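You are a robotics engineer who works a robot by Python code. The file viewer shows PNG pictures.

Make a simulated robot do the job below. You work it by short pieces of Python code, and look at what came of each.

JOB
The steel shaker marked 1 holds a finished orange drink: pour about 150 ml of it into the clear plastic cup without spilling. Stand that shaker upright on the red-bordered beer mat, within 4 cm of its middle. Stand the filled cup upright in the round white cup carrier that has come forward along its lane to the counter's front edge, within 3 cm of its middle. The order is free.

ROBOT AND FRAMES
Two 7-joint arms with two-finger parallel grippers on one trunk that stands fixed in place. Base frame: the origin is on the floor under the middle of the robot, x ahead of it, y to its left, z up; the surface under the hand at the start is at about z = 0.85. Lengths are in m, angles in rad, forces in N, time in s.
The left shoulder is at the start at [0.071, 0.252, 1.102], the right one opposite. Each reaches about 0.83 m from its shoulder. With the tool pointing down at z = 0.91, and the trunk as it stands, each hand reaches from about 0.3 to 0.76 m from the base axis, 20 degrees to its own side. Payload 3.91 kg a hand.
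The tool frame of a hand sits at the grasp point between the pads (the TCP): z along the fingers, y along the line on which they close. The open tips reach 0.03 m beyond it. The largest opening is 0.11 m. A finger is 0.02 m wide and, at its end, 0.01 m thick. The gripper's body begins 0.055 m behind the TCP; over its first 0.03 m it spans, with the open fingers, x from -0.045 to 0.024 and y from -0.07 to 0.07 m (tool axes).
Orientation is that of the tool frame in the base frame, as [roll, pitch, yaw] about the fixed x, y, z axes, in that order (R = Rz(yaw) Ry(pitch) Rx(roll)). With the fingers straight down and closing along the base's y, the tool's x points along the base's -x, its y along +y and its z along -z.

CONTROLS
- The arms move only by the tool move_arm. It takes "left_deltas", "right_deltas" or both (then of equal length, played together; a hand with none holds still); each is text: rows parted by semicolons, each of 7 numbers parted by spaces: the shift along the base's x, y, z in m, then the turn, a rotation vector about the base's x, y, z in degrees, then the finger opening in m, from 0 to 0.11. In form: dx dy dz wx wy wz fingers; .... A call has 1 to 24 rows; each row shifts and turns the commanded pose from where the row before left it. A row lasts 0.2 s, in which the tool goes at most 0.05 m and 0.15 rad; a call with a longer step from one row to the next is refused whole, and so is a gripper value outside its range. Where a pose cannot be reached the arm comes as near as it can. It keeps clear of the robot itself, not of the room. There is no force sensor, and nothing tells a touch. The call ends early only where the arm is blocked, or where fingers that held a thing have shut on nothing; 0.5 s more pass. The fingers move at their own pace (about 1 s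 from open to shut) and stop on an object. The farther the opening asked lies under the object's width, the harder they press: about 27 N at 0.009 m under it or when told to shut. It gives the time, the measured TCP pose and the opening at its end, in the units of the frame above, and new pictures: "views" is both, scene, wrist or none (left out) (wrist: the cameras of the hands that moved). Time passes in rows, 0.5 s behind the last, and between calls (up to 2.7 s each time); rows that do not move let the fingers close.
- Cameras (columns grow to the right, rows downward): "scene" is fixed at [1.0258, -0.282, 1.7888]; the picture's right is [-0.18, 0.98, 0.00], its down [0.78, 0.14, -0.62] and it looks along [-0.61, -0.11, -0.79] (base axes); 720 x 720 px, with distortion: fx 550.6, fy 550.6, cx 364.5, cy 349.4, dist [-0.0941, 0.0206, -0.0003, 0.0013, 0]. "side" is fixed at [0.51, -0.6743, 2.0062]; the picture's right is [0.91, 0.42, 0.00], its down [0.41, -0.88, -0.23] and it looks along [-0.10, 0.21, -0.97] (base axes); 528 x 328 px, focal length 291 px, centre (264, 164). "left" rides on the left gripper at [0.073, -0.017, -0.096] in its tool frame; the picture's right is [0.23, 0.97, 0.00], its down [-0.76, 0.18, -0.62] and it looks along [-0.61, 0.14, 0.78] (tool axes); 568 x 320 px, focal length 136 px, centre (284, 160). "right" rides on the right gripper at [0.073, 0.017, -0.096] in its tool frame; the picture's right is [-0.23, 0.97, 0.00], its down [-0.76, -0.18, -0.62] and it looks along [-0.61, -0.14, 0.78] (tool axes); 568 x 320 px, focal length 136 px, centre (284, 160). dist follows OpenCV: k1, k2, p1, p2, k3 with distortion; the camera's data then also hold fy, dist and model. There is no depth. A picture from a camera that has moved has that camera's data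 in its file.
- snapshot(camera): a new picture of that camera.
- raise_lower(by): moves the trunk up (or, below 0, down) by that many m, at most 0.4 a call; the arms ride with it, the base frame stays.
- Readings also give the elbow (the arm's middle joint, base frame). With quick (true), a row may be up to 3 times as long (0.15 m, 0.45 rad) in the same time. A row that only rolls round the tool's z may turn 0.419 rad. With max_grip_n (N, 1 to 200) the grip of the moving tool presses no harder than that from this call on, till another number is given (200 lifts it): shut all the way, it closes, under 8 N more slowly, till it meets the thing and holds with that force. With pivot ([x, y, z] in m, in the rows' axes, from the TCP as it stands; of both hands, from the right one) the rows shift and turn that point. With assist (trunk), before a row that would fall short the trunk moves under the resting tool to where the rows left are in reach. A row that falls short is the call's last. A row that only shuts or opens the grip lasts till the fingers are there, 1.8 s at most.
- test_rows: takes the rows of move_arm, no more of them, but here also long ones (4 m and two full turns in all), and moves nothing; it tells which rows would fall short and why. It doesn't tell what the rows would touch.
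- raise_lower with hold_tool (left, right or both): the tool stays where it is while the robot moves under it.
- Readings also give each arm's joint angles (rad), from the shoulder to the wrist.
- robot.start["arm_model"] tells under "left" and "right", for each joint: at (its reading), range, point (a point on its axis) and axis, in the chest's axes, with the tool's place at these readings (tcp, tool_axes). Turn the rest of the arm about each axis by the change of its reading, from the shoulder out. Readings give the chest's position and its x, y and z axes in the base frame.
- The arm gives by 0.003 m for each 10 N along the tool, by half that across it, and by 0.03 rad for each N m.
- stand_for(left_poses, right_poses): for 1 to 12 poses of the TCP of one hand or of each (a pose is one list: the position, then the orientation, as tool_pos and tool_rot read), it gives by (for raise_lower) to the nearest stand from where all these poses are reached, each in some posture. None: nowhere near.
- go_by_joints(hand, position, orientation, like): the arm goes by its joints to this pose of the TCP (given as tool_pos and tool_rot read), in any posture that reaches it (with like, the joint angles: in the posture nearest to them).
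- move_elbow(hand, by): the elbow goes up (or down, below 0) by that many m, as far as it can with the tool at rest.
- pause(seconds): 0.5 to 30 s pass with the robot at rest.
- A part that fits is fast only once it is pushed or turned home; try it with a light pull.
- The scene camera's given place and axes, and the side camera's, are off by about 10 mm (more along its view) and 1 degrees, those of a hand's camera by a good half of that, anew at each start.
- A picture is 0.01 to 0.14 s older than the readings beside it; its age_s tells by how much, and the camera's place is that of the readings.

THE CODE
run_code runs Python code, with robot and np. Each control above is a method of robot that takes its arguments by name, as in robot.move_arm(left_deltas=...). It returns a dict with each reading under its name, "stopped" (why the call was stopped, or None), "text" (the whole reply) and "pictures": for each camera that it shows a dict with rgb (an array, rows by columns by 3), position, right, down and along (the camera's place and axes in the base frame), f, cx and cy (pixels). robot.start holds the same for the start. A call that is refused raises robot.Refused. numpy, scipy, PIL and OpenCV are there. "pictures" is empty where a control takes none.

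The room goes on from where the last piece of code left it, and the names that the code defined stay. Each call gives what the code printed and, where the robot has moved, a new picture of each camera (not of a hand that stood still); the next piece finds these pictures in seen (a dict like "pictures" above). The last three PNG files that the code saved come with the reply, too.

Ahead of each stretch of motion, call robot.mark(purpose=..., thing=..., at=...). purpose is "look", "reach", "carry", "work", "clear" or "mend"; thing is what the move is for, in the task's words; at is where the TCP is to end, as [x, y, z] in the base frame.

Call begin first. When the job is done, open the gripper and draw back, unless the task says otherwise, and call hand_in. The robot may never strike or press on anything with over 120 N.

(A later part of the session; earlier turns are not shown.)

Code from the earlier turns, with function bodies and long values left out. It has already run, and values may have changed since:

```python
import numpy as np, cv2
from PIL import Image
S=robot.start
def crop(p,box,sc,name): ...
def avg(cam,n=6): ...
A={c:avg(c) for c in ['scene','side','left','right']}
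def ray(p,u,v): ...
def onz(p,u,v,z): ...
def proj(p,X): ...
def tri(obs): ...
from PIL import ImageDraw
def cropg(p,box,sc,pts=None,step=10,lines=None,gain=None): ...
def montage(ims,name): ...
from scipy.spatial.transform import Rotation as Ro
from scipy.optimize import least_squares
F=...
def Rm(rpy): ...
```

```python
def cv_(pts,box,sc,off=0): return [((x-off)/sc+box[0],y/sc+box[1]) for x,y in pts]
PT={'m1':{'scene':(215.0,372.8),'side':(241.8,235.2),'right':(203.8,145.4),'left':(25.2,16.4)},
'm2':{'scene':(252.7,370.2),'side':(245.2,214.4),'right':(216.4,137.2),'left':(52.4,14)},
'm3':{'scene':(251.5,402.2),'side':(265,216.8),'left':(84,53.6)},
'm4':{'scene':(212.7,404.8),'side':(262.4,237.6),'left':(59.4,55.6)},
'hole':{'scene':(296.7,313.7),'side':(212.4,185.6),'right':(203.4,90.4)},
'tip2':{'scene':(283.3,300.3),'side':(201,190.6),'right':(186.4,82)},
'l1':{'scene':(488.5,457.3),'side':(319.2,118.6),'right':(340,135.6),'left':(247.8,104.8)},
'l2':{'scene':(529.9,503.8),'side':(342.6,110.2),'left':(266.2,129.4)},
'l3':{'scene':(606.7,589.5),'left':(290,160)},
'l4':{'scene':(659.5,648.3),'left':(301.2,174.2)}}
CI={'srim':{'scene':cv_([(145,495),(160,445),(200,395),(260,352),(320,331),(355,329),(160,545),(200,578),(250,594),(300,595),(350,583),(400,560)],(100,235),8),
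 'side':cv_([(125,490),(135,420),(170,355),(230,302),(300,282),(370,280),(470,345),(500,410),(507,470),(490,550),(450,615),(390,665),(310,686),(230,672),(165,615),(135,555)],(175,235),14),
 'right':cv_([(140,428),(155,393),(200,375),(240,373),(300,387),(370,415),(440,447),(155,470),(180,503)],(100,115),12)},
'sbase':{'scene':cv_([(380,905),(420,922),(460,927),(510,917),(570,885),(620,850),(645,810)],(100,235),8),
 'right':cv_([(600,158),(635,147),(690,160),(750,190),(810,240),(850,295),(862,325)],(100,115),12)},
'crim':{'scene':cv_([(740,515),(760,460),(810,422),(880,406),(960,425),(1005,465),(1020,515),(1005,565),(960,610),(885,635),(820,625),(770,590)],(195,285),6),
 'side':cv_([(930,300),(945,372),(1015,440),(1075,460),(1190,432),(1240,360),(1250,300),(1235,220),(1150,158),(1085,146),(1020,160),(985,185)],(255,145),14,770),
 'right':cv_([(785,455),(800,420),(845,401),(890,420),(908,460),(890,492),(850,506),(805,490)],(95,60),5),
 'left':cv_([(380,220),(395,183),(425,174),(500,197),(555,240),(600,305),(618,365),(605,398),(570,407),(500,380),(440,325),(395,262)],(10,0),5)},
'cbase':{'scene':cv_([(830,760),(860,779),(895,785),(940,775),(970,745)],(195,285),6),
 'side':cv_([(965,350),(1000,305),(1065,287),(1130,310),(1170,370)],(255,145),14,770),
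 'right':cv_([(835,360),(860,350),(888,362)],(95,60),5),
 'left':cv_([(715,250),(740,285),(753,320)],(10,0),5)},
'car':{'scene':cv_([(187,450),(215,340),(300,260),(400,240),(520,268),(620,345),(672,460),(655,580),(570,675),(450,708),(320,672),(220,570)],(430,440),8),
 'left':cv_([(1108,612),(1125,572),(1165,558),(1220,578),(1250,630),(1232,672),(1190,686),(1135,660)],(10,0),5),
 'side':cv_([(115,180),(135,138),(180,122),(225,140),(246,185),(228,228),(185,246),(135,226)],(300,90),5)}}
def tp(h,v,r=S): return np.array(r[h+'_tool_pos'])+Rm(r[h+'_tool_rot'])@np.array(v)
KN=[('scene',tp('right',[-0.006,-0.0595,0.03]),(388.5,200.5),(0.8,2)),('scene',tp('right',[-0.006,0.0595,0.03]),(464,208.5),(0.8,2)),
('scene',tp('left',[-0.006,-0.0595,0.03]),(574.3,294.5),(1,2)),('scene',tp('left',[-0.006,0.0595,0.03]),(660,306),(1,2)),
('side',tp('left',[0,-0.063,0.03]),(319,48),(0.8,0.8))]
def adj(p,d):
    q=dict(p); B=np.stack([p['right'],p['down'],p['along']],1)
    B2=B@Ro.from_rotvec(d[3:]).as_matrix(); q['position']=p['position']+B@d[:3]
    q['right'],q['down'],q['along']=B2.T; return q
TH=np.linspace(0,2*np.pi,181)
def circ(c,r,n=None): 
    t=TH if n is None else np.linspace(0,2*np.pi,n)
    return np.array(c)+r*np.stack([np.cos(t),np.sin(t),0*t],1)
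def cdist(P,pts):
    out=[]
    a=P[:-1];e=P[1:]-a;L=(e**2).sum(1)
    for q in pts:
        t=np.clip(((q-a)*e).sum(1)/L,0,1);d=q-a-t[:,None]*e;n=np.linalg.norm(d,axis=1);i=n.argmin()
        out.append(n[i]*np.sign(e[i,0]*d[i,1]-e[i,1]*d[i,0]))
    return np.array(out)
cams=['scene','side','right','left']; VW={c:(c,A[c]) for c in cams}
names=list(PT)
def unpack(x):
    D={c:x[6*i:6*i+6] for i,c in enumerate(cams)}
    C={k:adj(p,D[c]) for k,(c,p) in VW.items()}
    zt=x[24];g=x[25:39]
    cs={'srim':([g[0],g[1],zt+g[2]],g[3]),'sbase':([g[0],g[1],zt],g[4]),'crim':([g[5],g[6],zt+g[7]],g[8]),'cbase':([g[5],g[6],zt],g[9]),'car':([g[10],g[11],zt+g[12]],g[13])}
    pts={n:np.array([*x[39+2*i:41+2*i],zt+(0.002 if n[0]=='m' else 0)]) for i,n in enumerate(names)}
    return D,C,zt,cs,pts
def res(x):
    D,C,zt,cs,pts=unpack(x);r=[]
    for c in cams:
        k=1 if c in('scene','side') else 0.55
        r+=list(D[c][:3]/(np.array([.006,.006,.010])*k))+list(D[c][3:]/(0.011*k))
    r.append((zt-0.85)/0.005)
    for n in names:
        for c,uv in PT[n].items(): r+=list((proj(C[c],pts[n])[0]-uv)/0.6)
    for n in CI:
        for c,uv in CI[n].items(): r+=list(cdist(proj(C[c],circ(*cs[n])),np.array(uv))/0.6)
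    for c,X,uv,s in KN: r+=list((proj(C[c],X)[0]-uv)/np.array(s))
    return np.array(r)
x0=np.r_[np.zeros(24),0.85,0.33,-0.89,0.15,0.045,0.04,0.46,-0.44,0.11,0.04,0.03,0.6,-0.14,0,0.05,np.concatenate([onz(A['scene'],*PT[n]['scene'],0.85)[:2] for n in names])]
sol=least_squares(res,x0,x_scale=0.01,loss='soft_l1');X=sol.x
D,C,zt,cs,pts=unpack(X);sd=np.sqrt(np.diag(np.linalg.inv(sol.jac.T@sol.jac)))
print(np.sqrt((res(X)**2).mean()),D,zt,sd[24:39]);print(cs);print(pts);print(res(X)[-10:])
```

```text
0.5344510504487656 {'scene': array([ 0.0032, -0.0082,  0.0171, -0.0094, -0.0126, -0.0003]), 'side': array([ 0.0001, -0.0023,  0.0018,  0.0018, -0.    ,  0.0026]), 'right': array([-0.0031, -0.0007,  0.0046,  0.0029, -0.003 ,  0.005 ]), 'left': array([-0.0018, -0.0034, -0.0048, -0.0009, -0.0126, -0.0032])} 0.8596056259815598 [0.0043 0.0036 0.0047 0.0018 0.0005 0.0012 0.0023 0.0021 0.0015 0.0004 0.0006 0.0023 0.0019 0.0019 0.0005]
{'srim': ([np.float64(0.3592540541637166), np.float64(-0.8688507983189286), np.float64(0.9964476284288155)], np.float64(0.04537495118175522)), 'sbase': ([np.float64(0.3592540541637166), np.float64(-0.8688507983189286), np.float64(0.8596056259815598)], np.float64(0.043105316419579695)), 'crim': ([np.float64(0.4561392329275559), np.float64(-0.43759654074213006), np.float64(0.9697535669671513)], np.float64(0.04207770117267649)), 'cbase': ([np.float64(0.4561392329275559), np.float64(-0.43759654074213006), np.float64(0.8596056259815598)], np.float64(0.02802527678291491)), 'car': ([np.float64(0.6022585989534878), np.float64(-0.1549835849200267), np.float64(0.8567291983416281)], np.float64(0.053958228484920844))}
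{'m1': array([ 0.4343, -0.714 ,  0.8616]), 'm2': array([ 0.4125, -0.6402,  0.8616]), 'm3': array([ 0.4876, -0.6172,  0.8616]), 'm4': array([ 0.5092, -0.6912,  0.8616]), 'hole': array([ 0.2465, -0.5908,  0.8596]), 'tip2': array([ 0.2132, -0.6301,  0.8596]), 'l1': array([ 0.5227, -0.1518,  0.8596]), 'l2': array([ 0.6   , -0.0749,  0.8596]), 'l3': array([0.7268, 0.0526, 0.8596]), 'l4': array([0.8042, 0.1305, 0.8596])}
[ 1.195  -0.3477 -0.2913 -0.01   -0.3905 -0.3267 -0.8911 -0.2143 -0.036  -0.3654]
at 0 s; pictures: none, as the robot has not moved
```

```python
def gam(p,g=3.0):
    q=dict(p);q['rgb']=np.clip(p.get('fl',p['rgb'].astype(float))*g,0,255).astype(np.uint8);return q
sc_=np.array(cs['srim'][0][:2])
pp=lambda c,zs:np.concatenate([proj(C[c],circ([*sc_,zt+z],0.042+0.002*z/0.137,40)) for z in zs])
montage([cropg(gam(A['side']),(178,248,218,290),18),cropg(gam(A['side']),(178,248,218,290),18,pp('side',[0.003,0.07]))],'a.png')
montage([cropg(gam(A['scene'],2.2),(112,268,162,318),15),cropg(gam(A['scene'],2.2),(112,268,162,318),15,pp('scene',[0.07,0.1]))],'b.png')
# lid features
for nm,s,r in [('tabA',(410,210),(143,783)),('tabB',(462,145),(232,852)),('armA',(478,367),(368,630)),('armB',(519,318),(422,682)),('brA',(518,637),(578,398)),('brB',(585,553),(648,472))]:
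    s=cv_([s],(100,235),8)[0];r=cv_([r],(100,115),12)[0]
    Xp,e=tri([(C['scene'],*s),(C['right'],*r)]);d=Xp[:2]-sc_
    print(nm,Xp,e,np.linalg.norm(d),np.degrees(np.arctan2(d[1],d[0])))
```

```text
tabA [ 0.366  -0.8098  1.1012] [array([-1.2, -2.1]), array([ 2.5, -0.6])] 0.05944864171151562 83.52214513515966
tabB [ 0.3738 -0.7817  1.1238] [array([0.9, 1.5]), array([-1.8,  0.5])] 0.08837523920470694 80.53638342792271
armA [ 0.3672 -0.8082  1.0503] [array([-0.9, -1.4]), array([ 1.5, -0.3])] 0.06121540637525546 82.50038807982232
armB [ 0.3732 -0.7855  1.0705] [array([0.5, 0.8]), array([-0.8,  0.2])] 0.08447072050044901 80.48668059968044
brA [ 0.3618 -0.8359  0.9447] [array([-1.8, -2.3]), array([ 2.3, -0.3])] 0.0330381009458114 85.56083229900035
brB [ 0.371  -0.7955  0.9855] [array([0.5, 0.6]), array([-0.6,  0.1])] 0.07425771238132119 80.87659783076732
at 0 s; pictures: a.png, b.png
```

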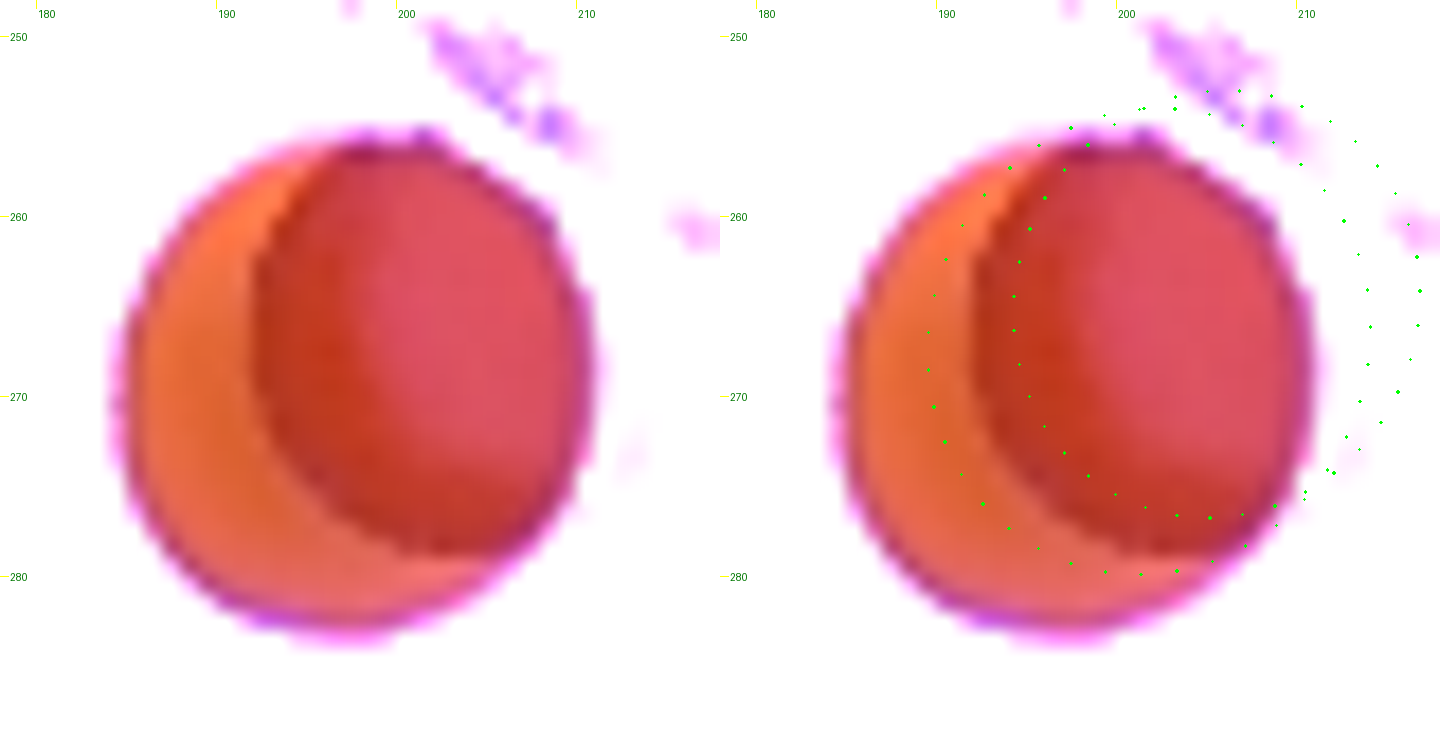

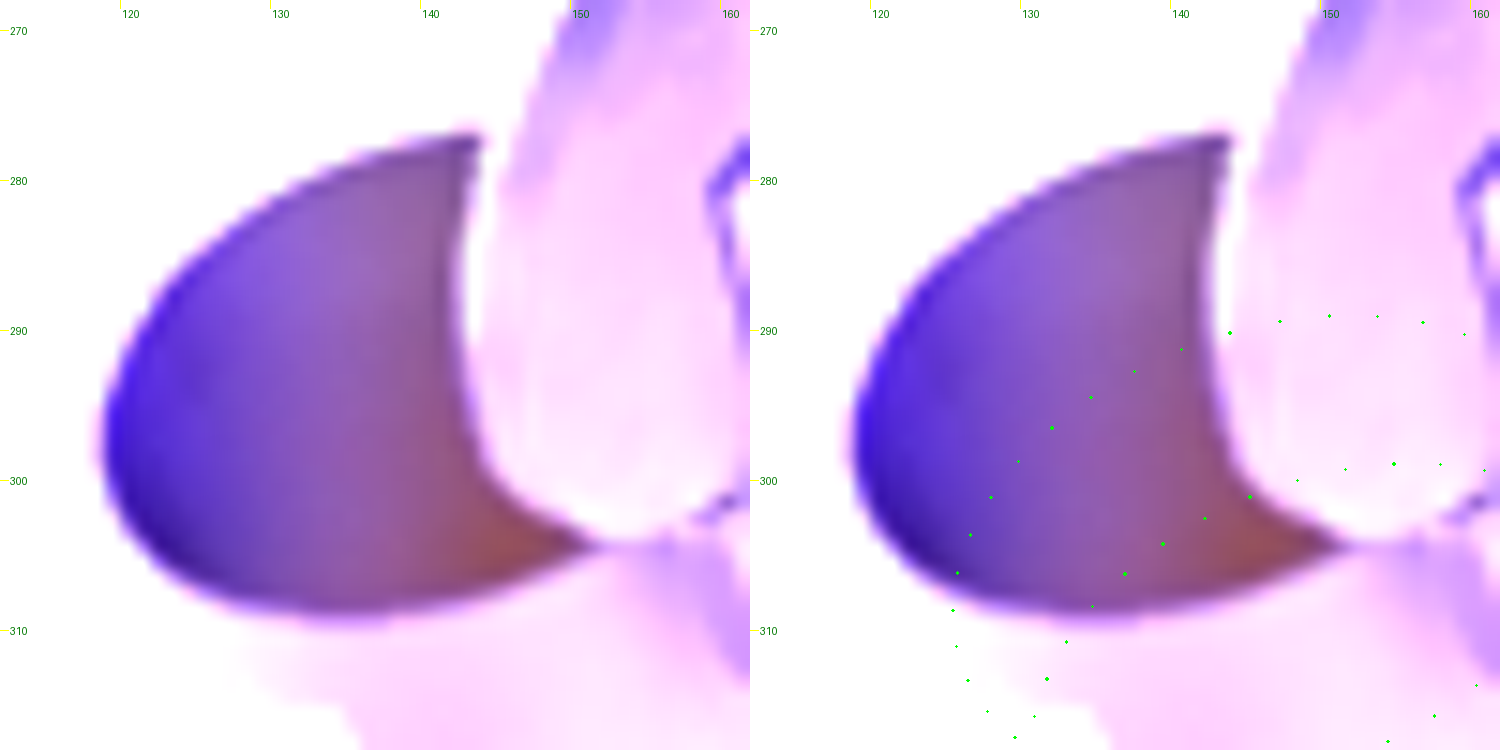

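```python
for nm,s,r in [('tabA',(410,210),(232,852)),('tabB',(462,145),(143,783)),('armA',(478,367),(422,682)),('armB',(519,318),(368,630)),('brA',(518,637),(648,472)),('brB',(585,553),(578,398))]:
    s=cv_([s],(100,235),8)[0];r=cv_([r],(100,115),12)[0]
    Xp,e=tri([(C['scene'],*s),(C['right'],*r)]);d=Xp[:2]-sc_
    print(nm,Xp,e,np.linalg.norm(d),np.degrees(np.arctan2(d[1],d[0])))
AM=S['arm_model']['right'];q0=np.array(AM['at']);RG=np.array(AM['range'])
CH=[np.array(S['chest position']),np.array(S['chest axes']).T]
def fk(q,full=False):
    R=np.eye(3);t=np.zeros(3);ps=[];ax=[]
    for i in range(7):
        a=np.array(AM['axis'][i]);a/=np.linalg.norm(a);p=np.array(AM['point'][i])
        ps.append(R@p+t);ax.append(R@a)
        Ri=Ro.from_rotvec(a*(q[i]-q0[i])).as_matrix()
        t=t+R@(p-Ri@p);R=R@Ri
    P=CH[0]+CH[1]@(R@AM['tcp']+t);RR=CH[1]@R@np.array(AM['tool_axes']).T
    if full: return P,RR,CH[0]+np.array(ps)@CH[1].T,np.array(ax)@CH[1].T
    return P,RR
print(fk(q0,True))
def side(psi,pit):
    psi,pit=np.radians([psi,pit]);z=np.array([np.cos(psi)*np.cos(pit),np.sin(psi)*np.cos(pit),-np.sin(pit)]);y=np.array([np.sin(psi),-np.cos(psi),0]);return np.stack([np.cross(y,z),y,z],1)
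def ikstep(q,P,R,it=30):
    q=q.copy()
    for k in range(it):
        p,r,ps,ax=fk(q,True);e=np.r_[P-p,Ro.from_matrix(R@r.T).as_rotvec()]
        if np.linalg.norm(e)<1e-4:break
        J=np.vstack([np.cross(ax,p-ps).T,ax.T]);dq=J.T@np.linalg.solve(J@J.T+1e-4*np.eye(6),e)
        q=np.clip(q+dq*min(1,0.3/np.abs(dq).max()),RG[:,0],RG[:,1])
    return q,np.linalg.norm(e)
rng=np.random.default_rng(0)
for psi in(-60,):
    G=np.array([*sc_,zt+0.065]);R=side(psi,10);out=[]
    for k in range(60):
        q,e=ikstep(rng.uniform(RG[:,0],RG[:,1]),G,R,60)
        if e<1e-3: out.append(np.r_[q,fk(q,True)[2][3]])
    out=np.array(out);print(np.round(out[np.argsort(out[:,-1])],2))
def rows(poses,P,R):
    s=[]
    for p,r,w in poses:
        s.append(' '.join('%.5f'%v for v in [*(p-P),*np.degrees(Ro.from_matrix(r@R.T).as_rotvec()),w]));P,R=p,r
    return '; '.join(s)
Pc=np.array(S['right_tool_pos']);Rc=Rm(S['right_tool_rot'])
t=robot.test_rows(right_deltas=rows([(G-0.12*R[:,2],R,0.11),(G,R,0.11)],Pc,Rc));print(t)
```

```text
tabA [ 0.381  -0.7968  1.1128] [array([-0.1, -0.3]), array([ 0.3, -0.1])] 0.07521660550979785 73.20022577449824
tabB [ 0.3591 -0.7939  1.1128] [array([-0.1, -0.2]), array([ 0.3, -0.1])] 0.07490864542304618 90.10459859441298
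armA [ 0.3788 -0.7981  1.0605] [array([-0.2, -0.3]), array([ 0.3, -0.1])] 0.07335777081786918 74.58190916597776
armB [ 0.3619 -0.7951  1.0606] [array([-0.2, -0.3]), array([ 0.4, -0.1])] 0.07378224539166525 87.91722116552081
brA [ 0.3805 -0.8187  0.964 ] [array([-0.5, -0.7]), array([ 0.7, -0.1])] 0.05444372851414097 67.08230811906303
brB [ 0.3531 -0.8114  0.9676] [array([-0.7, -0.9]), array([ 0.9, -0.1])] 0.05780410122444726 96.14781545298553
(array([ 0.2853, -0.3265,  1.2604]), array([[-1.    , -0.0001,  0.0002],
       [-0.    ,  1.    ,  0.    ],
       [-0.0002,  0.    , -1.    ]]), array([[ 0.071 , -0.1835,  1.1025],
       [ 0.071 , -0.2535,  1.1025],
       [ 0.0671, -0.3344,  1.1608],
       [ 0.0783, -0.5112,  1.3151],
       [ 0.1486, -0.4647,  1.3739],
       [ 0.2852, -0.3265,  1.4504],
       [ 0.2852, -0.3265,  1.3954]]), array([[ 0.0002, -1.    ,  0.    ],
       [-0.9976, -0.0002, -0.0684],
       [-0.0399, -0.8108,  0.584 ],
       [-0.7291,  0.4232,  0.5378],
       [ 0.6543,  0.6616,  0.3663],
       [-0.711 ,  0.7031, -0.0001],
       [ 0.0002,  0.    , -1.    ]]))
[[ 0.75  0.54  1.09  1.48  0.18 -0.67  3.    0.15 -0.45  0.84]
 [ 0.75  0.54  1.09  1.48  0.18 -0.67  3.    0.15 -0.45  0.84]
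 [ 0.59  0.62  0.99  1.48  0.14 -0.64 -3.    0.11 -0.47  0.85]
 [ 1.08  0.42  1.31  1.48  0.23 -0.74  2.49  0.23 -0.42  0.86]
 [ 1.16  0.4   1.36  1.48  0.23 -0.76  2.38  0.25 -0.41  0.87]
 [ 0.32  0.78  0.85  1.48  0.04 -0.61 -2.53  0.05 -0.5   0.88]
 [ 1.24  0.39  1.42  1.48  0.23 -0.77  2.27  0.27 -0.41  0.88]
 [ 1.27  0.39  1.44  1.48  0.23 -0.78  2.21  0.28 -0.41  0.89]
 [ 0.06  0.94  0.77  1.48 -0.06 -0.62 -2.09  0.01 -0.53  0.93]
 [ 1.52  0.38  1.62  1.48  0.2  -0.84  1.88  0.32 -0.4   0.94]
 [ 0.01  0.97  0.76  1.48 -0.08 -0.62 -2.    0.01 -0.54  0.94]
 [ 2.97  2.07 -2.39  1.48 -0.13 -0.64 -1.75 -0.   -0.56  0.98]
 [ 1.82  0.42  1.84  1.48  0.15 -0.89  1.49  0.35 -0.42  1.02]
 [ 2.7   1.95 -2.33  1.48 -0.18 -0.66 -1.46 -0.   -0.57  1.03]
 [-0.55  1.22  0.85  1.48 -0.19 -0.67 -1.37 -0.   -0.57  1.04]
 [-0.81  1.29  0.97  1.48 -0.21 -0.69 -1.2   0.01 -0.58  1.07]
 [ 1.96  1.81 -1.94  1.48 -0.22 -0.72 -1.03  0.02 -0.58  1.1 ]
 [ 2.14  0.54  2.06  1.48  0.06 -0.92  1.07  0.34 -0.45  1.1 ]
 [ 0.53  1.86 -0.96  1.48 -0.22 -0.8  -0.5   0.09 -0.58  1.17]]
{'stopped': None, 'text': 'right hand would fall short: row 1, 2 (row 1: joint 6, 7 at its end (1 is at the shoulder); short by 0.407 m and 1.78 rad; another posture of the arm reaches the last pose; with assist the robot looks for a place from which the rows are in reach)', 'right hand would fall short': 'row 1, 2 (row 1: joint 6, 7 at its end (1 is at the shoulder); short by 0.407 m and 1.78 rad; another posture of the arm reaches the last pose; with assist the robot looks for a place from which the rows are in reach)', 'pictures': {}}
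at 0 s; pictures: scene, side
```

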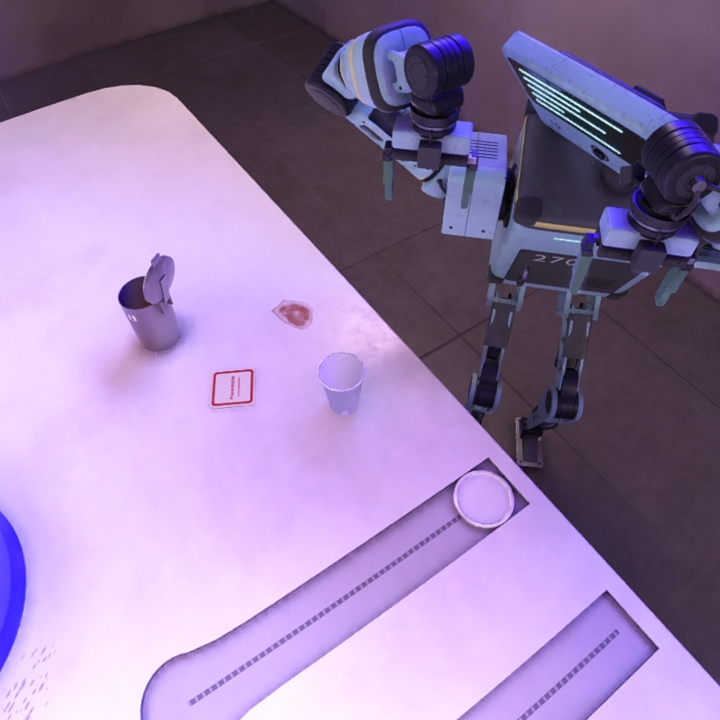

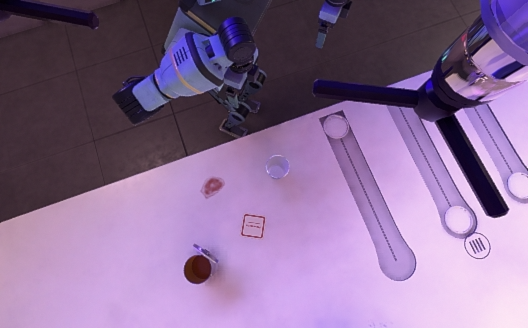

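```python
def Rz(d): return Ro.from_euler('z',d,degrees=True).as_matrix()
def hv(d): return np.array([np.cos(np.radians(d)),np.sin(np.radians(d)),0])
ez=np.array([0,0,1.])
SH=np.array([*sc_,zt]);CUP=np.array(cs['cbase'][0]);MAT=np.mean([pts['m%d'%i] for i in(1,2,3,4)],0);CAR=np.array(cs['car'][0])
def interp(a,b,n):
    w=Ro.from_matrix(b[1]@a[1].T).as_rotvec()
    return [(a[0]+(b[0]-a[0])*t,Ro.from_rotvec(w*t).as_matrix()@a[1]) for t in np.arange(1,n+1)/n]
def sim(q,seq,pr=True):
    for nm,P,R in seq:
        a=fk(q);em=0;m6=9
        for p,r in interp(a,(P,R),12):
            q,e=ikstep(q,p,r);em=max(em,e);m6=min(m6,abs(q[5]))
        f=fk(q,True)
        if pr:print('%-8s'%nm,np.round(q,2),'el',np.round(f[2][3],2),'wr',np.round(f[2][5],2),'err %.3f min6 %.2f'%(em,m6))
    return q
def plan(psi,pit,pd_rel,pdw):
    Rg=side(psi,pit);G=SH+0.06*ez-0.008*hv(psi)
    seq=[('pre',G-0.1*Rg[:,2],Rg),('grasp',G,Rg),('lift',G+0.04*ez,Rg)]
    lip=SH+0.137*ez+0.045*hv(81.6+pd_rel);dy=pdw-(81.6+pd_rel)
    for th,hh,bk in[(0,0.07,0.08),(30,.06,.05),(60,0.03,0.02),(82,0.02,0.015),(60,0.03,0.02),(30,.06,.05),(0,0.07,0.08)]:
        T=Ro.from_rotvec(np.radians(th)*hv(pdw+90)).as_matrix()@Rz(dy)
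        L=CUP+(0.11+hh)*ez-bk*hv(pdw)
        seq.append(('t%d'%th,L+T@(G-lip),T@Rg))
    T=Rz(10);seq.append(('mat',MAT+T@(G-SH),T@Rg))
    return seq
qg=np.array([0.53,1.86,-0.96,1.48,-0.22,-0.8,-0.5])
for psi,pdr,pdw in[(-65,-90,0),(-65,-90,25),(-65,-90,50)]:
    print(psi,pdr,pdw);seq=plan(psi,8,pdr,pdw)
    q=sim(qg,seq)
# self-motion family at pregrasp
P,R=seq[0][1:];out=[]
for k in range(80):
    q,e=ikstep(np.r_[q0[:4]+rng.normal(0,0.6,4),0,-1,rng.uniform(-1,1)],P,R,60)
    if e<1e-3: out.append(np.r_[q,fk(q,True)[2][3]])
out=np.array(out);print(np.round(out[np.argsort(out[:,6])][::3],2))
```

```text
-65 -90 0
pre      [ 0.56  2.02 -1.07  1.95 -0.11 -1.22 -0.48] el [ 0.08 -0.56  1.22] wr [ 0.23 -0.6   0.96] err 0.000 min6 0.84
grasp    [ 0.53  1.83 -0.92  1.51 -0.13 -0.93 -0.59] el [ 0.09 -0.58  1.17] wr [ 0.28 -0.69  0.95] err 0.000 min6 0.93
lift     [ 0.54  1.93 -0.93  1.56 -0.07 -0.9  -0.59] el [ 0.09 -0.57  1.2 ] wr [ 0.28 -0.69  0.99] err 0.000 min6 0.90
t0       [ 0.24  0.91 -0.22  2.51 -0.77 -2.01 -1.93] el [ 0.04 -0.51  0.89] wr [ 0.26 -0.3   0.94] err 0.239 min6 1.00
t30      [ 0.55  0.38  0.01  2.51 -0.78 -2.01 -3.  ] el [ 0.11 -0.38  0.79] wr [ 0.31 -0.29  1.02] err 0.249 min6 2.01
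t60      [ 1.09  0.62 -0.26  2.51 -0.55 -2.01 -3.  ] el [ 0.24 -0.44  0.89] wr [ 0.33 -0.26  1.13] err 0.788 min6 2.01
t82      [ 2.97  0.94 -2.53  2.36  1.48 -2.01 -1.9 ] el [ 0.22 -0.51  1.25] wr [ 0.37 -0.27  1.12] err 1.131 min6 2.01
t60      [ 2.97  1.05 -2.57  2.51  1.22 -2.01 -1.54] el [ 0.21 -0.53  1.23] wr [ 0.33 -0.28  1.1 ] err 0.039 min6 2.01
t30      [ 2.89  1.24 -2.57  2.51  0.68 -2.01 -1.2 ] el [ 0.18 -0.56  1.17] wr [ 0.32 -0.31  1.08] err 0.213 min6 2.01
t0       [ 2.39  1.23 -2.57  2.51  0.01 -2.01 -0.85] el [ 0.2  -0.56  1.12] wr [ 0.28 -0.31  0.96] err 0.178 min6 2.01
mat      [ 2.55  1.62 -2.51  1.97 -0.18 -1.32 -1.16] el [ 0.08 -0.59  1.08] wr [ 0.35 -0.5   0.95] err 0.000 min6 1.32
-65 -90 25
pre      [ 0.56  2.02 -1.07  1.95 -0.11 -1.22 -0.48] el [ 0.08 -0.56  1.22] wr [ 0.23 -0.6   0.96] err 0.000 min6 0.84
grasp    [ 0.53  1.83 -0.92  1.51 -0.13 -0.93 -0.59] el [ 0.09 -0.58  1.17] wr [ 0.28 -0.69  0.95] err 0.000 min6 0.93
lift     [ 0.54  1.93 -0.93  1.56 -0.07 -0.9  -0.59] el [ 0.09 -0.57  1.2 ] wr [ 0.28 -0.69  0.99] err 0.000 min6 0.90
t0       [ 0.55  2.05 -1.03  2.51 -0.54 -1.59 -0.74] el [ 0.08 -0.56  1.23] wr [ 0.2  -0.44  0.98] err 0.199 min6 0.96
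t30      [ 0.58  2.42 -0.78  2.51  0.03 -1.28 -1.05] el [ 0.08 -0.49  1.34] wr [ 0.24 -0.45  1.08] err 0.309 min6 1.28
t60      [ 0.43  2.57 -0.35  2.51  0.73 -1.16 -1.6 ] el [ 0.12 -0.44  1.37] wr [ 0.29 -0.38  1.12] err 0.174 min6 1.16
t82      [ 0.35  2.57 -0.1   2.51  1.16 -1.3  -2.11] el [ 0.15 -0.44  1.37] wr [ 0.31 -0.33  1.14] err 0.022 min6 1.17
t60      [ 0.51  2.37 -0.33  2.51  0.75 -1.31 -1.77] el [ 0.1  -0.49  1.33] wr [ 0.29 -0.38  1.12] err 0.172 min6 1.30
t30      [ 0.83  2.26 -0.9   2.51  0.08 -1.29 -1.3 ] el [ 0.03 -0.52  1.29] wr [ 0.23 -0.45  1.07] err 0.309 min6 1.29
t0       [ 0.87  1.99 -1.26  2.51 -0.56 -1.51 -0.87] el [ 0.04 -0.57  1.21] wr [ 0.19 -0.44  0.97] err 0.200 min6 1.30
mat      [ 0.99  1.61 -1.    1.97 -0.15 -1.34 -1.1 ] el [ 0.09 -0.59  1.1 ] wr [ 0.35 -0.5   0.95] err 0.000 min6 1.34
-65 -90 50
pre      [ 0.56  2.02 -1.07  1.95 -0.11 -1.22 -0.48] el [ 0.08 -0.56  1.22] wr [ 0.23 -0.6   0.96] err 0.000 min6 0.84
grasp    [ 0.53  1.83 -0.92  1.51 -0.13 -0.93 -0.59] el [ 0.09 -0.58  1.17] wr [ 0.28 -0.69  0.95] err 0.000 min6 0.93
lift     [ 0.54  1.93 -0.93  1.56 -0.07 -0.9  -0.59] el [ 0.09 -0.57  1.2 ] wr [ 0.28 -0.69  0.99] err 0.000 min6 0.90
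t0       [ 0.67  2.18 -1.22  2.35 -1.13 -1.07 -0.28] el [ 0.06 -0.54  1.27] wr [ 0.18 -0.51  0.99] err 0.000 min6 0.92
t30      [ 0.5   2.49 -1.03  2.46 -0.82 -0.87 -0.62] el [ 0.09 -0.48  1.35] wr [ 0.2  -0.49  1.06] err 0.000 min6 0.87
t60      [ 0.56  2.57 -0.75  2.51 -0.   -0.7  -1.57] el [ 0.08 -0.45  1.37] wr [ 0.24 -0.44  1.11] err 0.014 min6 0.69
t82      [ 0.55  2.57 -0.49  2.51  0.62 -0.86 -2.27] el [ 0.09 -0.45  1.37] wr [ 0.28 -0.4   1.14] err 0.015 min6 0.70
t60      [ 0.86  2.33 -0.8   2.51  0.32 -0.76 -2.1 ] el [ 0.02 -0.51  1.31] wr [ 0.24 -0.44  1.11] err 0.017 min6 0.76
t30      [ 1.46  2.22 -1.4   2.46 -0.11 -0.48 -1.73] el [-0.07 -0.54  1.21] wr [ 0.2  -0.49  1.06] err 0.000 min6 0.48
t0       [ 2.25  2.28 -2.07  2.35 -0.53 -0.25 -1.35] el [-0.12 -0.52  1.06] wr [ 0.18 -0.51  0.99] err 0.000 min6 0.25
mat      [ 2.41  1.62 -2.38  1.97 -0.17 -1.33 -1.15] el [ 0.08 -0.59  1.08] wr [ 0.35 -0.5   0.95] err 0.000 min6 0.36
[[ 0.56  0.31  1.07  1.95 -0.04 -0.81 -3.    0.1  -0.38  0.79]
 [ 0.56  0.31  1.07  1.95 -0.04 -0.81 -3.    0.1  -0.38  0.79]
 [ 0.56  0.31  1.07  1.95 -0.04 -0.81 -3.    0.1  -0.38  0.79]
 [ 0.36  0.42  0.97  1.95 -0.12 -0.83 -2.68  0.04 -0.41  0.81]
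 [ 0.14  0.57  0.89  1.95 -0.18 -0.87 -2.34 -0.01 -0.45  0.85]
 [ 0.04  0.63  0.87  1.95 -0.21 -0.89 -2.2  -0.03 -0.47  0.87]
 [-0.11  0.74  0.85  1.95 -0.23 -0.93 -1.99 -0.05 -0.49  0.9 ]
 [ 2.97  2.37 -2.3   1.95 -0.24 -0.94 -1.91 -0.06 -0.5   0.92]
 [-0.36  0.88  0.86  1.95 -0.25 -0.99 -1.7  -0.06 -0.53  0.96]
 [-0.48  0.95  0.88  1.95 -0.25 -1.01 -1.58 -0.07 -0.54  0.99]
 [-0.51  0.96  0.89  1.95 -0.25 -1.02 -1.55 -0.07 -0.54  1.  ]
 [ 2.55  2.14 -2.23  1.95 -0.25 -1.03 -1.48 -0.06 -0.55  1.02]
 [-0.71  1.04  0.95  1.95 -0.25 -1.05 -1.39 -0.06 -0.55  1.04]
 [-0.81  1.08  1.    1.95 -0.24 -1.07 -1.32 -0.06 -0.56  1.05]
 [-1.03  1.13  1.11  1.95 -0.23 -1.1  -1.19 -0.05 -0.57  1.09]
 [ 1.66  1.95 -1.76  1.95 -0.21 -1.14 -0.97 -0.02 -0.57  1.14]
 [ 1.48  1.94 -1.64  1.95 -0.19 -1.16 -0.89 -0.01 -0.57  1.15]
 [ 1.11  1.94 -1.4   1.95 -0.17 -1.18 -0.74  0.02 -0.57  1.18]
 [ 1.02  1.95 -1.34  1.95 -0.16 -1.19 -0.7   0.03 -0.57  1.19]
 [ 0.85  1.97 -1.24  1.95 -0.14 -1.2  -0.63  0.05 -0.57  1.2 ]
 [ 0.57  2.02 -1.07  1.95 -0.11 -1.22 -0.48  0.08 -0.56  1.22]
 [ 0.15  2.16 -0.9   1.95 -0.05 -1.24 -0.2   0.15 -0.54  1.25]
 [-0.09  2.28 -0.85  1.95  0.01 -1.24  0.02  0.2  -0.52  1.26]
 [ 0.98  0.14  1.31  1.95  0.12 -0.83  2.63  0.22 -0.33  0.81]
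 [ 0.74  0.22  1.17  1.95  0.03 -0.81  3.    0.15 -0.35  0.79]
 [ 0.74  0.22  1.17  1.95  0.03 -0.81  3.    0.15 -0.35  0.79]]
at 0 s; pictures: none, as the robot has not moved
```

```python
def plan2(psi,pit,pd_rel,pdw,matpsi=-25):
    seq=plan(psi,pit,pd_rel,pdw)[:-1]
    Rg=side(psi,pit);G=SH+0.06*ez-0.008*hv(psi)
    T=Rz(matpsi-psi);M=MAT+T@(G-SH);seq.append(('mat',M,T@Rg));seq.append(('back',M-0.09*(T@Rg)[:,2],T@Rg))
    Rc=side(25,12);Gc=CUP+0.07*ez
    seq+=[('cpre',Gc-0.09*Rc[:,2],Rc),('cup',Gc,Rc),('car',CAR+0.07*ez,side(35,12)),('cback',CAR+0.07*ez-0.09*side(35,12)[:,2],side(35,12))]
    return seq
for qg in ([0.53,1.86,-0.96,1.48,-0.22,-0.8,-0.5],[-0.55,1.22,0.85,1.48,-0.19,-0.67,-1.37]):
  for pdw in(65,85):
    print(pdw);sim(np.array(qg),plan2(-65,8,-90,pdw))
```

```text
65
pre      [ 0.56  2.02 -1.07  1.95 -0.11 -1.22 -0.48] el [ 0.08 -0.56  1.22] wr [ 0.23 -0.6   0.96] err 0.000 min6 0.84
grasp    [ 0.53  1.83 -0.92  1.51 -0.13 -0.93 -0.59] el [ 0.09 -0.58  1.17] wr [ 0.28 -0.69  0.95] err 0.000 min6 0.93
lift     [ 0.54  1.93 -0.93  1.56 -0.07 -0.9  -0.59] el [ 0.09 -0.57  1.2 ] wr [ 0.28 -0.69  0.99] err 0.000 min6 0.90
t0       [ 0.69  2.13 -1.19  2.1  -1.55 -0.93  0.09] el [ 0.06 -0.55  1.25] wr [ 0.21 -0.58  0.99] err 0.000 min6 0.90
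t30      [ 0.62  2.37 -1.06  2.22 -1.34 -0.67 -0.33] el [ 0.06 -0.5   1.32] wr [ 0.22 -0.56  1.06] err 0.000 min6 0.67
t60      [ 0.51  2.57 -0.85  2.36 -0.65 -0.52 -1.15] el [ 0.09 -0.45  1.37] wr [ 0.25 -0.5   1.11] err 0.004 min6 0.52
t82      [ 0.59  2.57 -0.65  2.43  0.23 -0.57 -2.21] el [ 0.08 -0.45  1.37] wr [ 0.27 -0.45  1.13] err 0.006 min6 0.49
t60      [ 0.91  2.31 -0.9   2.36  0.08 -0.39 -2.1 ] el [ 0.01 -0.52  1.3 ] wr [ 0.25 -0.5   1.11] err 0.000 min6 0.39
t30      [ 1.57  2.15 -1.44  2.22 -0.05 -0.05 -1.93] el [-0.06 -0.55  1.18] wr [ 0.22 -0.56  1.06] err 0.000 min6 0.05
t0       [ 2.29  2.17 -2.03  2.1   0.05  0.18 -1.91] el [-0.09 -0.54  1.06] wr [ 0.21 -0.58  0.99] err 0.000 min6 0.01
mat      [ 2.94  2.16 -2.48  1.9  -0.08 -0.41 -1.92] el [-0.02 -0.54  0.96] wr [ 0.28 -0.58  0.95] err 0.000 min6 0.02
back     [ 2.67  2.37 -2.26  2.18 -0.05 -0.42 -1.97] el [-0.1  -0.5   0.96] wr [ 0.2  -0.55  0.96] err 0.000 min6 0.42
cpre     [ 2.09  2.13 -1.96  2.18  0.04  0.35 -1.93] el [-0.08 -0.55  1.09] wr [ 0.21 -0.55  0.99] err 0.000 min6 0.01
cup      [ 2.4   1.89 -2.25  2.12  0.13  0.14 -2.02] el [-0.   -0.58  1.06] wr [ 0.29 -0.52  0.97] err 0.000 min6 0.14
car      [ 2.39  0.76 -2.41  1.98 -0.67 -0.65 -0.71] el [ 0.32 -0.47  1.16] wr [ 0.45 -0.26  0.97] err 0.188 min6 0.01
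cback    [ 2.54  1.03 -2.55  2.24 -0.72 -0.63 -0.82] el [ 0.25 -0.53  1.16] wr [ 0.38 -0.31  0.98] err 0.000 min6 0.63
85
pre      [ 0.56  2.02 -1.07  1.95 -0.11 -1.22 -0.48] el [ 0.08 -0.56  1.22] wr [ 0.23 -0.6   0.96] err 0.000 min6 0.84
grasp    [ 0.53  1.83 -0.92  1.51 -0.13 -0.93 -0.59] el [ 0.09 -0.58  1.17] wr [ 0.28 -0.69  0.95] err 0.000 min6 0.93
lift     [ 0.54  1.93 -0.93  1.56 -0.07 -0.9  -0.59] el [ 0.09 -0.57  1.2 ] wr [ 0.28 -0.69  0.99] err 0.000 min6 0.90
t0       [ 0.58  1.98 -0.96  1.72 -2.12 -0.98  0.59] el [ 0.08 -0.57  1.21] wr [ 0.27 -0.66  0.99] err 0.000 min6 0.82
t30      [ 0.63  2.18 -0.93  1.86 -2.14 -0.68  0.28] el [ 0.07 -0.54  1.27] wr [ 0.27 -0.63  1.06] err 0.000 min6 0.68
t60      [ 0.85  2.22 -0.88  2.09 -2.09 -0.11 -0.18] el [ 0.03 -0.53  1.28] wr [ 0.28 -0.56  1.11] err 0.000 min6 0.11
t82      [ 1.06  2.15 -0.81  2.23 -2.3   0.37 -0.28] el [ 0.   -0.54  1.25] wr [ 0.29 -0.51  1.13] err 0.000 min6 0.02
t60      [ 0.85  2.23 -0.87  2.09 -2.06 -0.12 -0.2 ] el [ 0.03 -0.53  1.28] wr [ 0.28 -0.56  1.11] err 0.000 min6 0.02
t30      [ 0.6   2.19 -0.93  1.86 -2.11 -0.69  0.26] el [ 0.07 -0.54  1.28] wr [ 0.27 -0.63  1.06] err 0.000 min6 0.19
t0       [ 0.55  1.99 -0.95  1.72 -2.1  -1.    0.58] el [ 0.08 -0.57  1.22] wr [ 0.27 -0.66  0.99] err 0.000 min6 0.72
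mat      [ 0.74  1.85 -1.02  1.9  -0.72 -0.84 -0.51] el [ 0.07 -0.58  1.17] wr [ 0.28 -0.58  0.95] err 0.000 min6 0.75
back     [ 0.74  2.05 -1.24  2.18 -0.82 -1.07 -0.39] el [ 0.05 -0.56  1.23] wr [ 0.2  -0.55  0.96] err 0.000 min6 0.86
cpre     [ 0.64  2.14 -1.15  2.18 -1.83 -0.91  0.15] el [ 0.06 -0.55  1.26] wr [ 0.21 -0.55  0.99] err 0.000 min6 0.91
cup      [ 0.63  1.9  -0.86  2.12 -1.69 -0.59  0.02] el [ 0.08 -0.58  1.19] wr [ 0.29 -0.52  0.97] err 0.000 min6 0.59
car      [ 1.5   0.93 -1.27  1.98  0.07 -0.42 -1.98] el [ 0.26 -0.5   0.99] wr [ 0.45 -0.26  0.97] err 0.000 min6 0.20
cback    [ 1.38  1.2  -1.18  2.24  0.01 -0.41 -1.89] el [ 0.19 -0.55  1.02] wr [ 0.38 -0.31  0.98] err 0.000 min6 0.41
65
pre      [-0.62  1.01  0.92  1.95 -0.25 -1.04 -1.46] el [-0.06 -0.55  1.02] wr [ 0.23 -0.6   0.96] err 0.000 min6 0.70
grasp    [-0.51  1.24  0.77  1.51 -0.24 -0.82 -1.31] el [ 0.01 -0.57  1.04] wr [ 0.28 -0.69  0.95] err 0.000 min6 0.82
lift     [-0.55  1.21  0.93  1.56 -0.13 -0.82 -1.48] el [-0.   -0.57  1.04] wr [ 0.28 -0.69  0.99] err 0.000 min6 0.82
t0       [-0.79  0.95  1.08  2.1  -0.23  0.18 -1.64] el [-0.09 -0.54  1.04] wr [ 0.21 -0.58  0.99] err 0.000 min6 0.02
t30      [-1.15  0.92  1.66  2.25 -0.59 -0.02 -1.41] el [-0.11 -0.54  1.12] wr [ 0.2  -0.56  1.11] err 0.401 min6 0.01
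t60      [-1.15  1.08  1.73  2.36  0.88 -0.7  -3.  ] el [-0.06 -0.56  1.12] wr [ 0.24 -0.5   1.13] err 0.289 min6 0.04
t82      [-1.15  1.21  1.87  2.43  0.81 -1.11 -3.  ] el [-0.02 -0.58  1.12] wr [ 0.26 -0.45  1.16] err 0.467 min6 0.73
t60      [-1.15  1.08  1.73  2.36  0.88 -0.7  -3.  ] el [-0.06 -0.56  1.12] wr [ 0.24 -0.5   1.13] err 0.289 min6 0.70
t30      [-1.15  0.94  1.64  2.24  1.03 -0.03 -3.  ] el [-0.1  -0.54  1.12] wr [ 0.21 -0.56  1.11] err 0.350 min6 0.03
t0       [-1.15  1.03  1.25  2.1   0.89  0.27 -2.67] el [-0.07 -0.55  1.11] wr [ 0.21 -0.58  0.99] err 0.011 min6 0.01
mat      [ 0.15  0.69  0.7   1.9   0.49 -0.5  -2.83] el [ 0.   -0.48  0.87] wr [ 0.28 -0.58  0.95] err 0.000 min6 0.04
back     [-0.11  0.54  0.88  2.18  0.55 -0.53 -2.83] el [-0.07 -0.44  0.87] wr [ 0.2  -0.55  0.96] err 0.000 min6 0.51
cpre     [-1.15  1.03  1.23  2.18  0.22  0.36 -2.1 ] el [-0.08 -0.55  1.11] wr [ 0.21 -0.55  0.99] err 0.004 min6 0.02
cup      [-0.81  1.27  0.94  2.12  0.34  0.15 -2.22] el [ 0.   -0.58  1.07] wr [ 0.29 -0.52  0.97] err 0.000 min6 0.15
car      [ 1.16  0.8  -0.81  1.98  0.45 -0.5  -2.58] el [ 0.24 -0.48  0.92] wr [ 0.45 -0.26  0.97] err 0.000 min6 0.01
cback    [ 0.95  1.06 -0.66  2.24  0.43 -0.47 -2.46] el [ 0.17 -0.54  0.95] wr [ 0.38 -0.31  0.98] err 0.000 min6 0.47
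85
pre      [-0.62  1.01  0.92  1.95 -0.25 -1.04 -1.46] el [-0.06 -0.55  1.02] wr [ 0.23 -0.6   0.96] err 0.000 min6 0.70
grasp    [-0.51  1.24  0.77  1.51 -0.24 -0.82 -1.31] el [ 0.01 -0.57  1.04] wr [ 0.28 -0.69  0.95] err 0.000 min6 0.82
lift     [-0.55  1.21  0.93  1.56 -0.13 -0.82 -1.48] el [-0.   -0.57  1.04] wr [ 0.28 -0.69  0.99] err 0.000 min6 0.82
t0       [-0.65  1.18  1.    1.72 -0.19  0.67 -1.67] el [-0.02 -0.57  1.05] wr [ 0.27 -0.66  0.99] err 0.000 min6 0.06
t30      [-0.99  1.18  1.41  1.86 -0.72  0.54 -1.49] el [-0.03 -0.57  1.09] wr [ 0.27 -0.63  1.06] err 0.000 min6 0.54
t60      [-1.15  1.18  1.65  2.09 -1.6   0.55 -0.97] el [-0.03 -0.57  1.11] wr [ 0.28 -0.56  1.11] err 0.000 min6 0.47
t82      [-1.15  1.22  1.75  2.23 -2.06  0.78 -0.79] el [-0.02 -0.58  1.12] wr [ 0.29 -0.51  1.13] err 0.000 min6 0.56
t60      [-1.14  1.18  1.64  2.09 -1.6   0.55 -0.97] el [-0.03 -0.57  1.11] wr [ 0.28 -0.56  1.11] err 0.000 min6 0.55
t30      [-0.87  1.17  1.34  1.86 -0.81  0.58 -1.42] el [-0.03 -0.57  1.08] wr [ 0.27 -0.63  1.06] err 0.000 min6 0.52
t0       [-0.55  1.15  0.95  1.72 -0.3   0.69 -1.59] el [-0.02 -0.57  1.03] wr [ 0.27 -0.66  0.99] err 0.000 min6 0.58
mat      [-0.38  1.1   0.7   1.9  -0.32 -0.44 -1.54] el [-0.02 -0.56  1.  ] wr [ 0.28 -0.58  0.95] err 0.000 min6 0.04
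back     [-0.62  0.86  0.91  2.18 -0.3  -0.45 -1.63] el [-0.1  -0.52  1.  ] wr [ 0.2  -0.55  0.96] err 0.000 min6 0.45
cpre     [-0.89  0.97  1.1   2.18 -0.28  0.37 -1.64] el [-0.09 -0.54  1.06] wr [ 0.21 -0.55  0.99] err 0.000 min6 0.01
cup      [-0.64  1.22  0.82  2.12 -0.22  0.14 -1.69] el [-0.01 -0.57  1.05] wr [ 0.29 -0.52  0.97] err 0.000 min6 0.14
car      [ 1.38  0.9  -1.11  1.98  0.21 -0.43 -2.18] el [ 0.25 -0.5   0.96] wr [ 0.45 -0.26  0.97] err 0.000 min6 0.01
cback    [ 1.22  1.17 -0.99  2.24  0.15 -0.42 -2.07] el [ 0.18 -0.55  1.  ] wr [ 0.38 -0.31  0.98] err 0.000 min6 0.42
at 0 s; pictures: none, as the robot has not moved
```

```python
PSI,PIT=-68,8
for pdw in(68,76):
    print(pdw);sim(np.array([0.9,1.72,-1.2,1.48,-0.22,-0.8,-0.7]),plan2(PSI,PIT,-80,pdw))
Rg=side(PSI,PIT);G=SH+0.062*ez-0.008*hv(PSI)
Rp=side(PSI,18);Pp=G-0.135*hv(PSI)+0.05*ez
qp,e=ikstep(np.array([0.9,1.95,-1.3,1.95,-0.16,-1.1,-0.7]),Pp,Rp);print(qp,e,Pp)
for t in np.linspace(0,1,11):
    p,r,ps,ax=fk(q0+(qp-q0)*t,True);print(round(t,1),p,'z',np.round(r[:,2],2),'el',np.round(ps[3],2),'wr',np.round(ps[5],2),'dS %.3f dC %.3f'%(np.linalg.norm((p-SH)[:2]),np.linalg.norm((p-CUP)[:2])), 'off %.3f'%np.linalg.norm(np.cross(p-Pc,(Pp-Pc)/np.linalg.norm(Pp-Pc))))
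```

```text
68
pre      [ 0.92  1.93 -1.23  1.94 -0.08 -1.25 -0.71] el [ 0.04 -0.57  1.19] wr [ 0.25 -0.6   0.96] err 0.000 min6 0.84
grasp    [ 0.92  1.76 -1.15  1.51 -0.1  -0.96 -0.78] el [ 0.07 -0.59  1.14] wr [ 0.29 -0.69  0.95] err 0.000 min6 0.96
lift     [ 0.94  1.84 -1.11  1.56 -0.03 -0.94 -0.85] el [ 0.06 -0.58  1.17] wr [ 0.29 -0.69  0.99] err 0.000 min6 0.94
t0       [ 1.07  2.07 -1.36  2.19 -1.27 -0.73 -0.23] el [ 0.01 -0.56  1.22] wr [ 0.21 -0.55  0.99] err 0.000 min6 0.73
t30      [ 0.86  2.23 -1.13  2.29 -0.92 -0.64 -0.84] el [ 0.02 -0.53  1.28] wr [ 0.22 -0.53  1.04] err 0.000 min6 0.63
t60      [ 0.49  2.46 -0.85  2.41 -0.52 -0.83 -1.36] el [ 0.1  -0.48  1.35] wr [ 0.24 -0.48  1.07] err 0.000 min6 0.65
t82      [ 0.45  2.57 -0.7   2.48 -0.19 -0.9  -1.83] el [ 0.11 -0.45  1.37] wr [ 0.26 -0.44  1.09] err 0.000 min6 0.84
t60      [ 0.68  2.34 -0.89  2.41 -0.4  -0.74 -1.6 ] el [ 0.05 -0.51  1.32] wr [ 0.24 -0.48  1.07] err 0.000 min6 0.74
t30      [ 1.17  2.16 -1.27  2.29 -0.79 -0.48 -1.09] el [-0.02 -0.55  1.24] wr [ 0.22 -0.53  1.04] err 0.000 min6 0.48
t0       [ 1.59  2.05 -1.68  2.19 -1.27 -0.47 -0.37] el [-0.04 -0.56  1.16] wr [ 0.21 -0.55  0.99] err 0.000 min6 0.44
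mat      [ 1.51  1.8  -1.62  1.9  -0.69 -0.7  -0.74] el [ 0.03 -0.58  1.13] wr [ 0.28 -0.58  0.95] err 0.000 min6 0.49
back     [ 1.49  2.02 -1.72  2.18 -0.8  -0.81 -0.69] el [-0.03 -0.57  1.16] wr [ 0.2  -0.55  0.96] err 0.000 min6 0.71
cpre     [ 1.32  2.06 -1.53  2.18 -2.17 -0.57  0.38] el [-0.02 -0.56  1.19] wr [ 0.21 -0.55  0.99] err 0.000 min6 0.49
cup      [ 1.46  1.8  -1.51  2.12 -1.94 -0.34  0.16] el [ 0.03 -0.58  1.13] wr [ 0.29 -0.52  0.97] err 0.000 min6 0.34
car      [ 1.83  0.95 -1.68  1.98 -0.26 -0.44 -1.48] el [ 0.28 -0.51  1.04] wr [ 0.45 -0.26  0.97] err 0.000 min6 0.23
cback    [ 1.82  1.22 -1.68  2.24 -0.29 -0.43 -1.49] el [ 0.21 -0.56  1.06] wr [ 0.38 -0.31  0.98] err 0.000 min6 0.43
76
pre      [ 0.92  1.93 -1.23  1.94 -0.08 -1.25 -0.71] el [ 0.04 -0.57  1.19] wr [ 0.25 -0.6   0.96] err 0.000 min6 0.84
grasp    [ 0.92  1.76 -1.15  1.51 -0.1  -0.96 -0.78] el [ 0.07 -0.59  1.14] wr [ 0.29 -0.69  0.95] err 0.000 min6 0.96
lift     [ 0.94  1.84 -1.11  1.56 -0.03 -0.94 -0.85] el [ 0.06 -0.58  1.17] wr [ 0.29 -0.69  0.99] err 0.000 min6 0.94
t0       [ 1.09  2.02 -1.34  2.06 -1.59 -0.65  0.05] el [ 0.01 -0.57  1.21] wr [ 0.23 -0.58  0.99] err 0.000 min6 0.65
t30      [ 1.02  2.15 -1.18  2.16 -1.25 -0.45 -0.63] el [ 0.   -0.55  1.25] wr [ 0.24 -0.56  1.04] err 0.000 min6 0.45
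t60      [ 0.6   2.37 -0.89  2.31 -0.73 -0.66 -1.32] el [ 0.07 -0.5   1.33] wr [ 0.25 -0.51  1.07] err 0.000 min6 0.45
t82      [ 0.43  2.57 -0.76  2.4  -0.46 -0.81 -1.68] el [ 0.12 -0.45  1.37] wr [ 0.26 -0.47  1.09] err 0.000 min6 0.68
t60      [ 0.67  2.33 -0.91  2.31 -0.68 -0.62 -1.42] el [ 0.06 -0.51  1.31] wr [ 0.25 -0.51  1.07] err 0.000 min6 0.62
t30      [ 1.24  2.11 -1.29  2.16 -1.2  -0.33 -0.74] el [-0.02 -0.55  1.22] wr [ 0.24 -0.56  1.04] err 0.000 min6 0.33
t0       [ 1.37  2.   -1.51  2.06 -1.67 -0.52  0.07] el [-0.01 -0.57  1.18] wr [ 0.23 -0.58  0.99] err 0.000 min6 0.32
mat      [ 1.35  1.8  -1.49  1.9  -0.7  -0.72 -0.7 ] el [ 0.04 -0.58  1.14] wr [ 0.28 -0.58  0.95] err 0.000 min6 0.51
back     [ 1.33  2.01 -1.61  2.18 -0.81 -0.87 -0.62] el [-0.01 -0.57  1.18] wr [ 0.2  -0.55  0.96] err 0.000 min6 0.74
cpre     [ 1.19  2.07 -1.45  2.18 -2.09 -0.62  0.32] el [-0.01 -0.56  1.21] wr [ 0.21 -0.55  0.99] err 0.000 min6 0.58
cup      [ 1.3   1.81 -1.38  2.12 -1.88 -0.37  0.12] el [ 0.04 -0.58  1.14] wr [ 0.29 -0.52  0.97] err 0.000 min6 0.37
car      [ 1.74  0.96 -1.56  1.98 -0.18 -0.43 -1.61] el [ 0.27 -0.51  1.03] wr [ 0.45 -0.26  0.97] err 0.000 min6 0.23
cback    [ 1.7   1.23 -1.55  2.24 -0.21 -0.42 -1.59] el [ 0.2  -0.56  1.05] wr [ 0.38 -0.31  0.98] err 0.000 min6 0.42
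[ 0.9522  2.1272 -1.1655  2.1274  0.1682 -1.118  -0.8291] 1.0307457374622288e-06 [ 0.3057 -0.7363  0.9716]
0.0 [ 0.2853 -0.3265  1.2604] z [ 0.  0. -1.] el [ 0.08 -0.51  1.32] wr [ 0.29 -0.33  1.45] dS 0.547 dC 0.204 off 0.002
0.1 [ 0.3256 -0.3036  1.234 ] z [ 0.06  0.26 -0.96] el [ 0.07 -0.52  1.31] wr [ 0.31 -0.35  1.42] dS 0.566 dC 0.187 off 0.052
0.2 [ 0.3693 -0.2922  1.2159] z [ 0.17  0.48 -0.86] el [ 0.07 -0.52  1.3 ] wr [ 0.34 -0.38  1.38] dS 0.577 dC 0.169 off 0.100
0.3 [ 0.4159 -0.2985  1.2025] z [ 0.34  0.61 -0.72] el [ 0.07 -0.52  1.3 ] wr [ 0.35 -0.41  1.34] dS 0.573 dC 0.145 off 0.144
0.4 [ 0.4613 -0.3272  1.1886] z [ 0.55  0.62 -0.56] el [ 0.06 -0.53  1.29] wr [ 0.36 -0.45  1.3 ] dS 0.551 dC 0.111 off 0.183
0.5 [ 0.498  -0.3791  1.1686] z [ 0.75  0.51 -0.43] el [ 0.05 -0.53  1.28] wr [ 0.36 -0.48  1.25] dS 0.509 dC 0.072 off 0.213
0.6 [ 0.5168 -0.4507  1.139 ] z [ 0.9   0.27 -0.34] el [ 0.05 -0.54  1.28] wr [ 0.35 -0.5   1.2 ] dS 0.447 dC 0.062 off 0.226
0.7 [ 0.5093 -0.5338  1.0995] z [ 0.95 -0.04 -0.31] el [ 0.04 -0.54  1.27] wr [ 0.33 -0.53  1.16] dS 0.367 dC 0.110 off 0.214
0.8 [ 0.4704 -0.6169  1.0535] z [ 0.87 -0.37 -0.31] el [ 0.03 -0.55  1.26] wr [ 0.3  -0.55  1.11] dS 0.275 dC 0.180 off 0.170
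0.9 [ 0.4003 -0.6879  1.0081] z [ 0.67 -0.67 -0.33] el [ 0.03 -0.55  1.25] wr [ 0.27 -0.56  1.07] dS 0.186 dC 0.256 off 0.097
1.0 [ 0.3057 -0.7363  0.9716] z [ 0.36 -0.88 -0.31] el [ 0.02 -0.55  1.25] wr [ 0.24 -0.57  1.03] dS 0.143 dC 0.334 off 0.000
at 0 s; pictures: none, as the robot has not moved
```

```python
Rp=side(PSI,16);Pp=G-0.15*hv(PSI)+0.055*ez
qp,e=ikstep(np.array([0.9,1.95,-1.3,1.95,-0.16,-1.1,-0.7]),Pp,Rp)
obst=np.concatenate([circ(SH+z*ez,0.046,24) for z in np.linspace(0,0.137,8)]+[np.array([SH+0.074*hv(81.6)+0.2*ez+0.047*(np.cos(a)*hv(171.6)+np.sin(a)*ez) for a in np.linspace(0,6.28,24)]),[SH+0.074*hv(81.6)+0.13*ez],circ(CUP+0.11*ez,0.043,24)])
hp=np.array([[x,y,z] for x in(-0.01,0.01) for y in(-0.068,0.068) for z in(0.03,0,-0.05)]+[[-0.045,0,-0.06],[0.073,0.017,-0.096]])
print(min(np.linalg.norm((fk(q0+(qp-q0)*t)[0]+hp@fk(q0+(qp-q0)*t)[1].T)[:,None]-obst,axis=2).min() for t in np.linspace(0,1,60)))
robot.mark(purpose='reach',thing='steel shaker marked 1',at=[float(v) for v in G])
try:
    r=robot.go_by_joints(hand='right',position=[float(v) for v in Pp],orientation=[float(v) for v in Ro.from_matrix(Rp).as_euler('xyz')],like=[float(v) for v in qp]);print(r['text'],qp,Pp)
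except robot.Refused as ex: print('refused',ex)
```

```text
0.04056765913940647
time: 5.4
left_tool_pos: [0.431, -0.0377, 1.2484]
left_tool_rot: [3.141, 0.001, 3.142]
left_width: 0.1099
left_joint angles: [2.683, 0.0, -1.312, 1.145, 2.058, -2.009, 1.339]
left_elbow: [0.3412, 0.224, 1.2947]
right_tool_pos: [0.3002, -0.7225, 0.9773]
right_tool_rot: [-3.136, -1.293, -1.196]
right_width: 0.1098
right_joint angles: [0.927, 2.145, -1.162, 2.183, 0.133, -1.185, -0.78]
right_elbow: [0.0172, -0.5433, 1.252]
trunk travel left (down, up): [-0.366, 0.148]
chest position: [0.0529, -0.0007, 1.1121]
chest axes: [[0.8696, 0.0, -0.4937], [0.0, 1.0, 0.0001], [0.4937, -0.0001, 0.8696]] [ 0.9621  2.1396 -1.1806  2.1881  0.1309 -1.1878 -0.8039] [ 0.3001 -0.7224  0.9766]
at 5 s; pictures: scene, right, side
```

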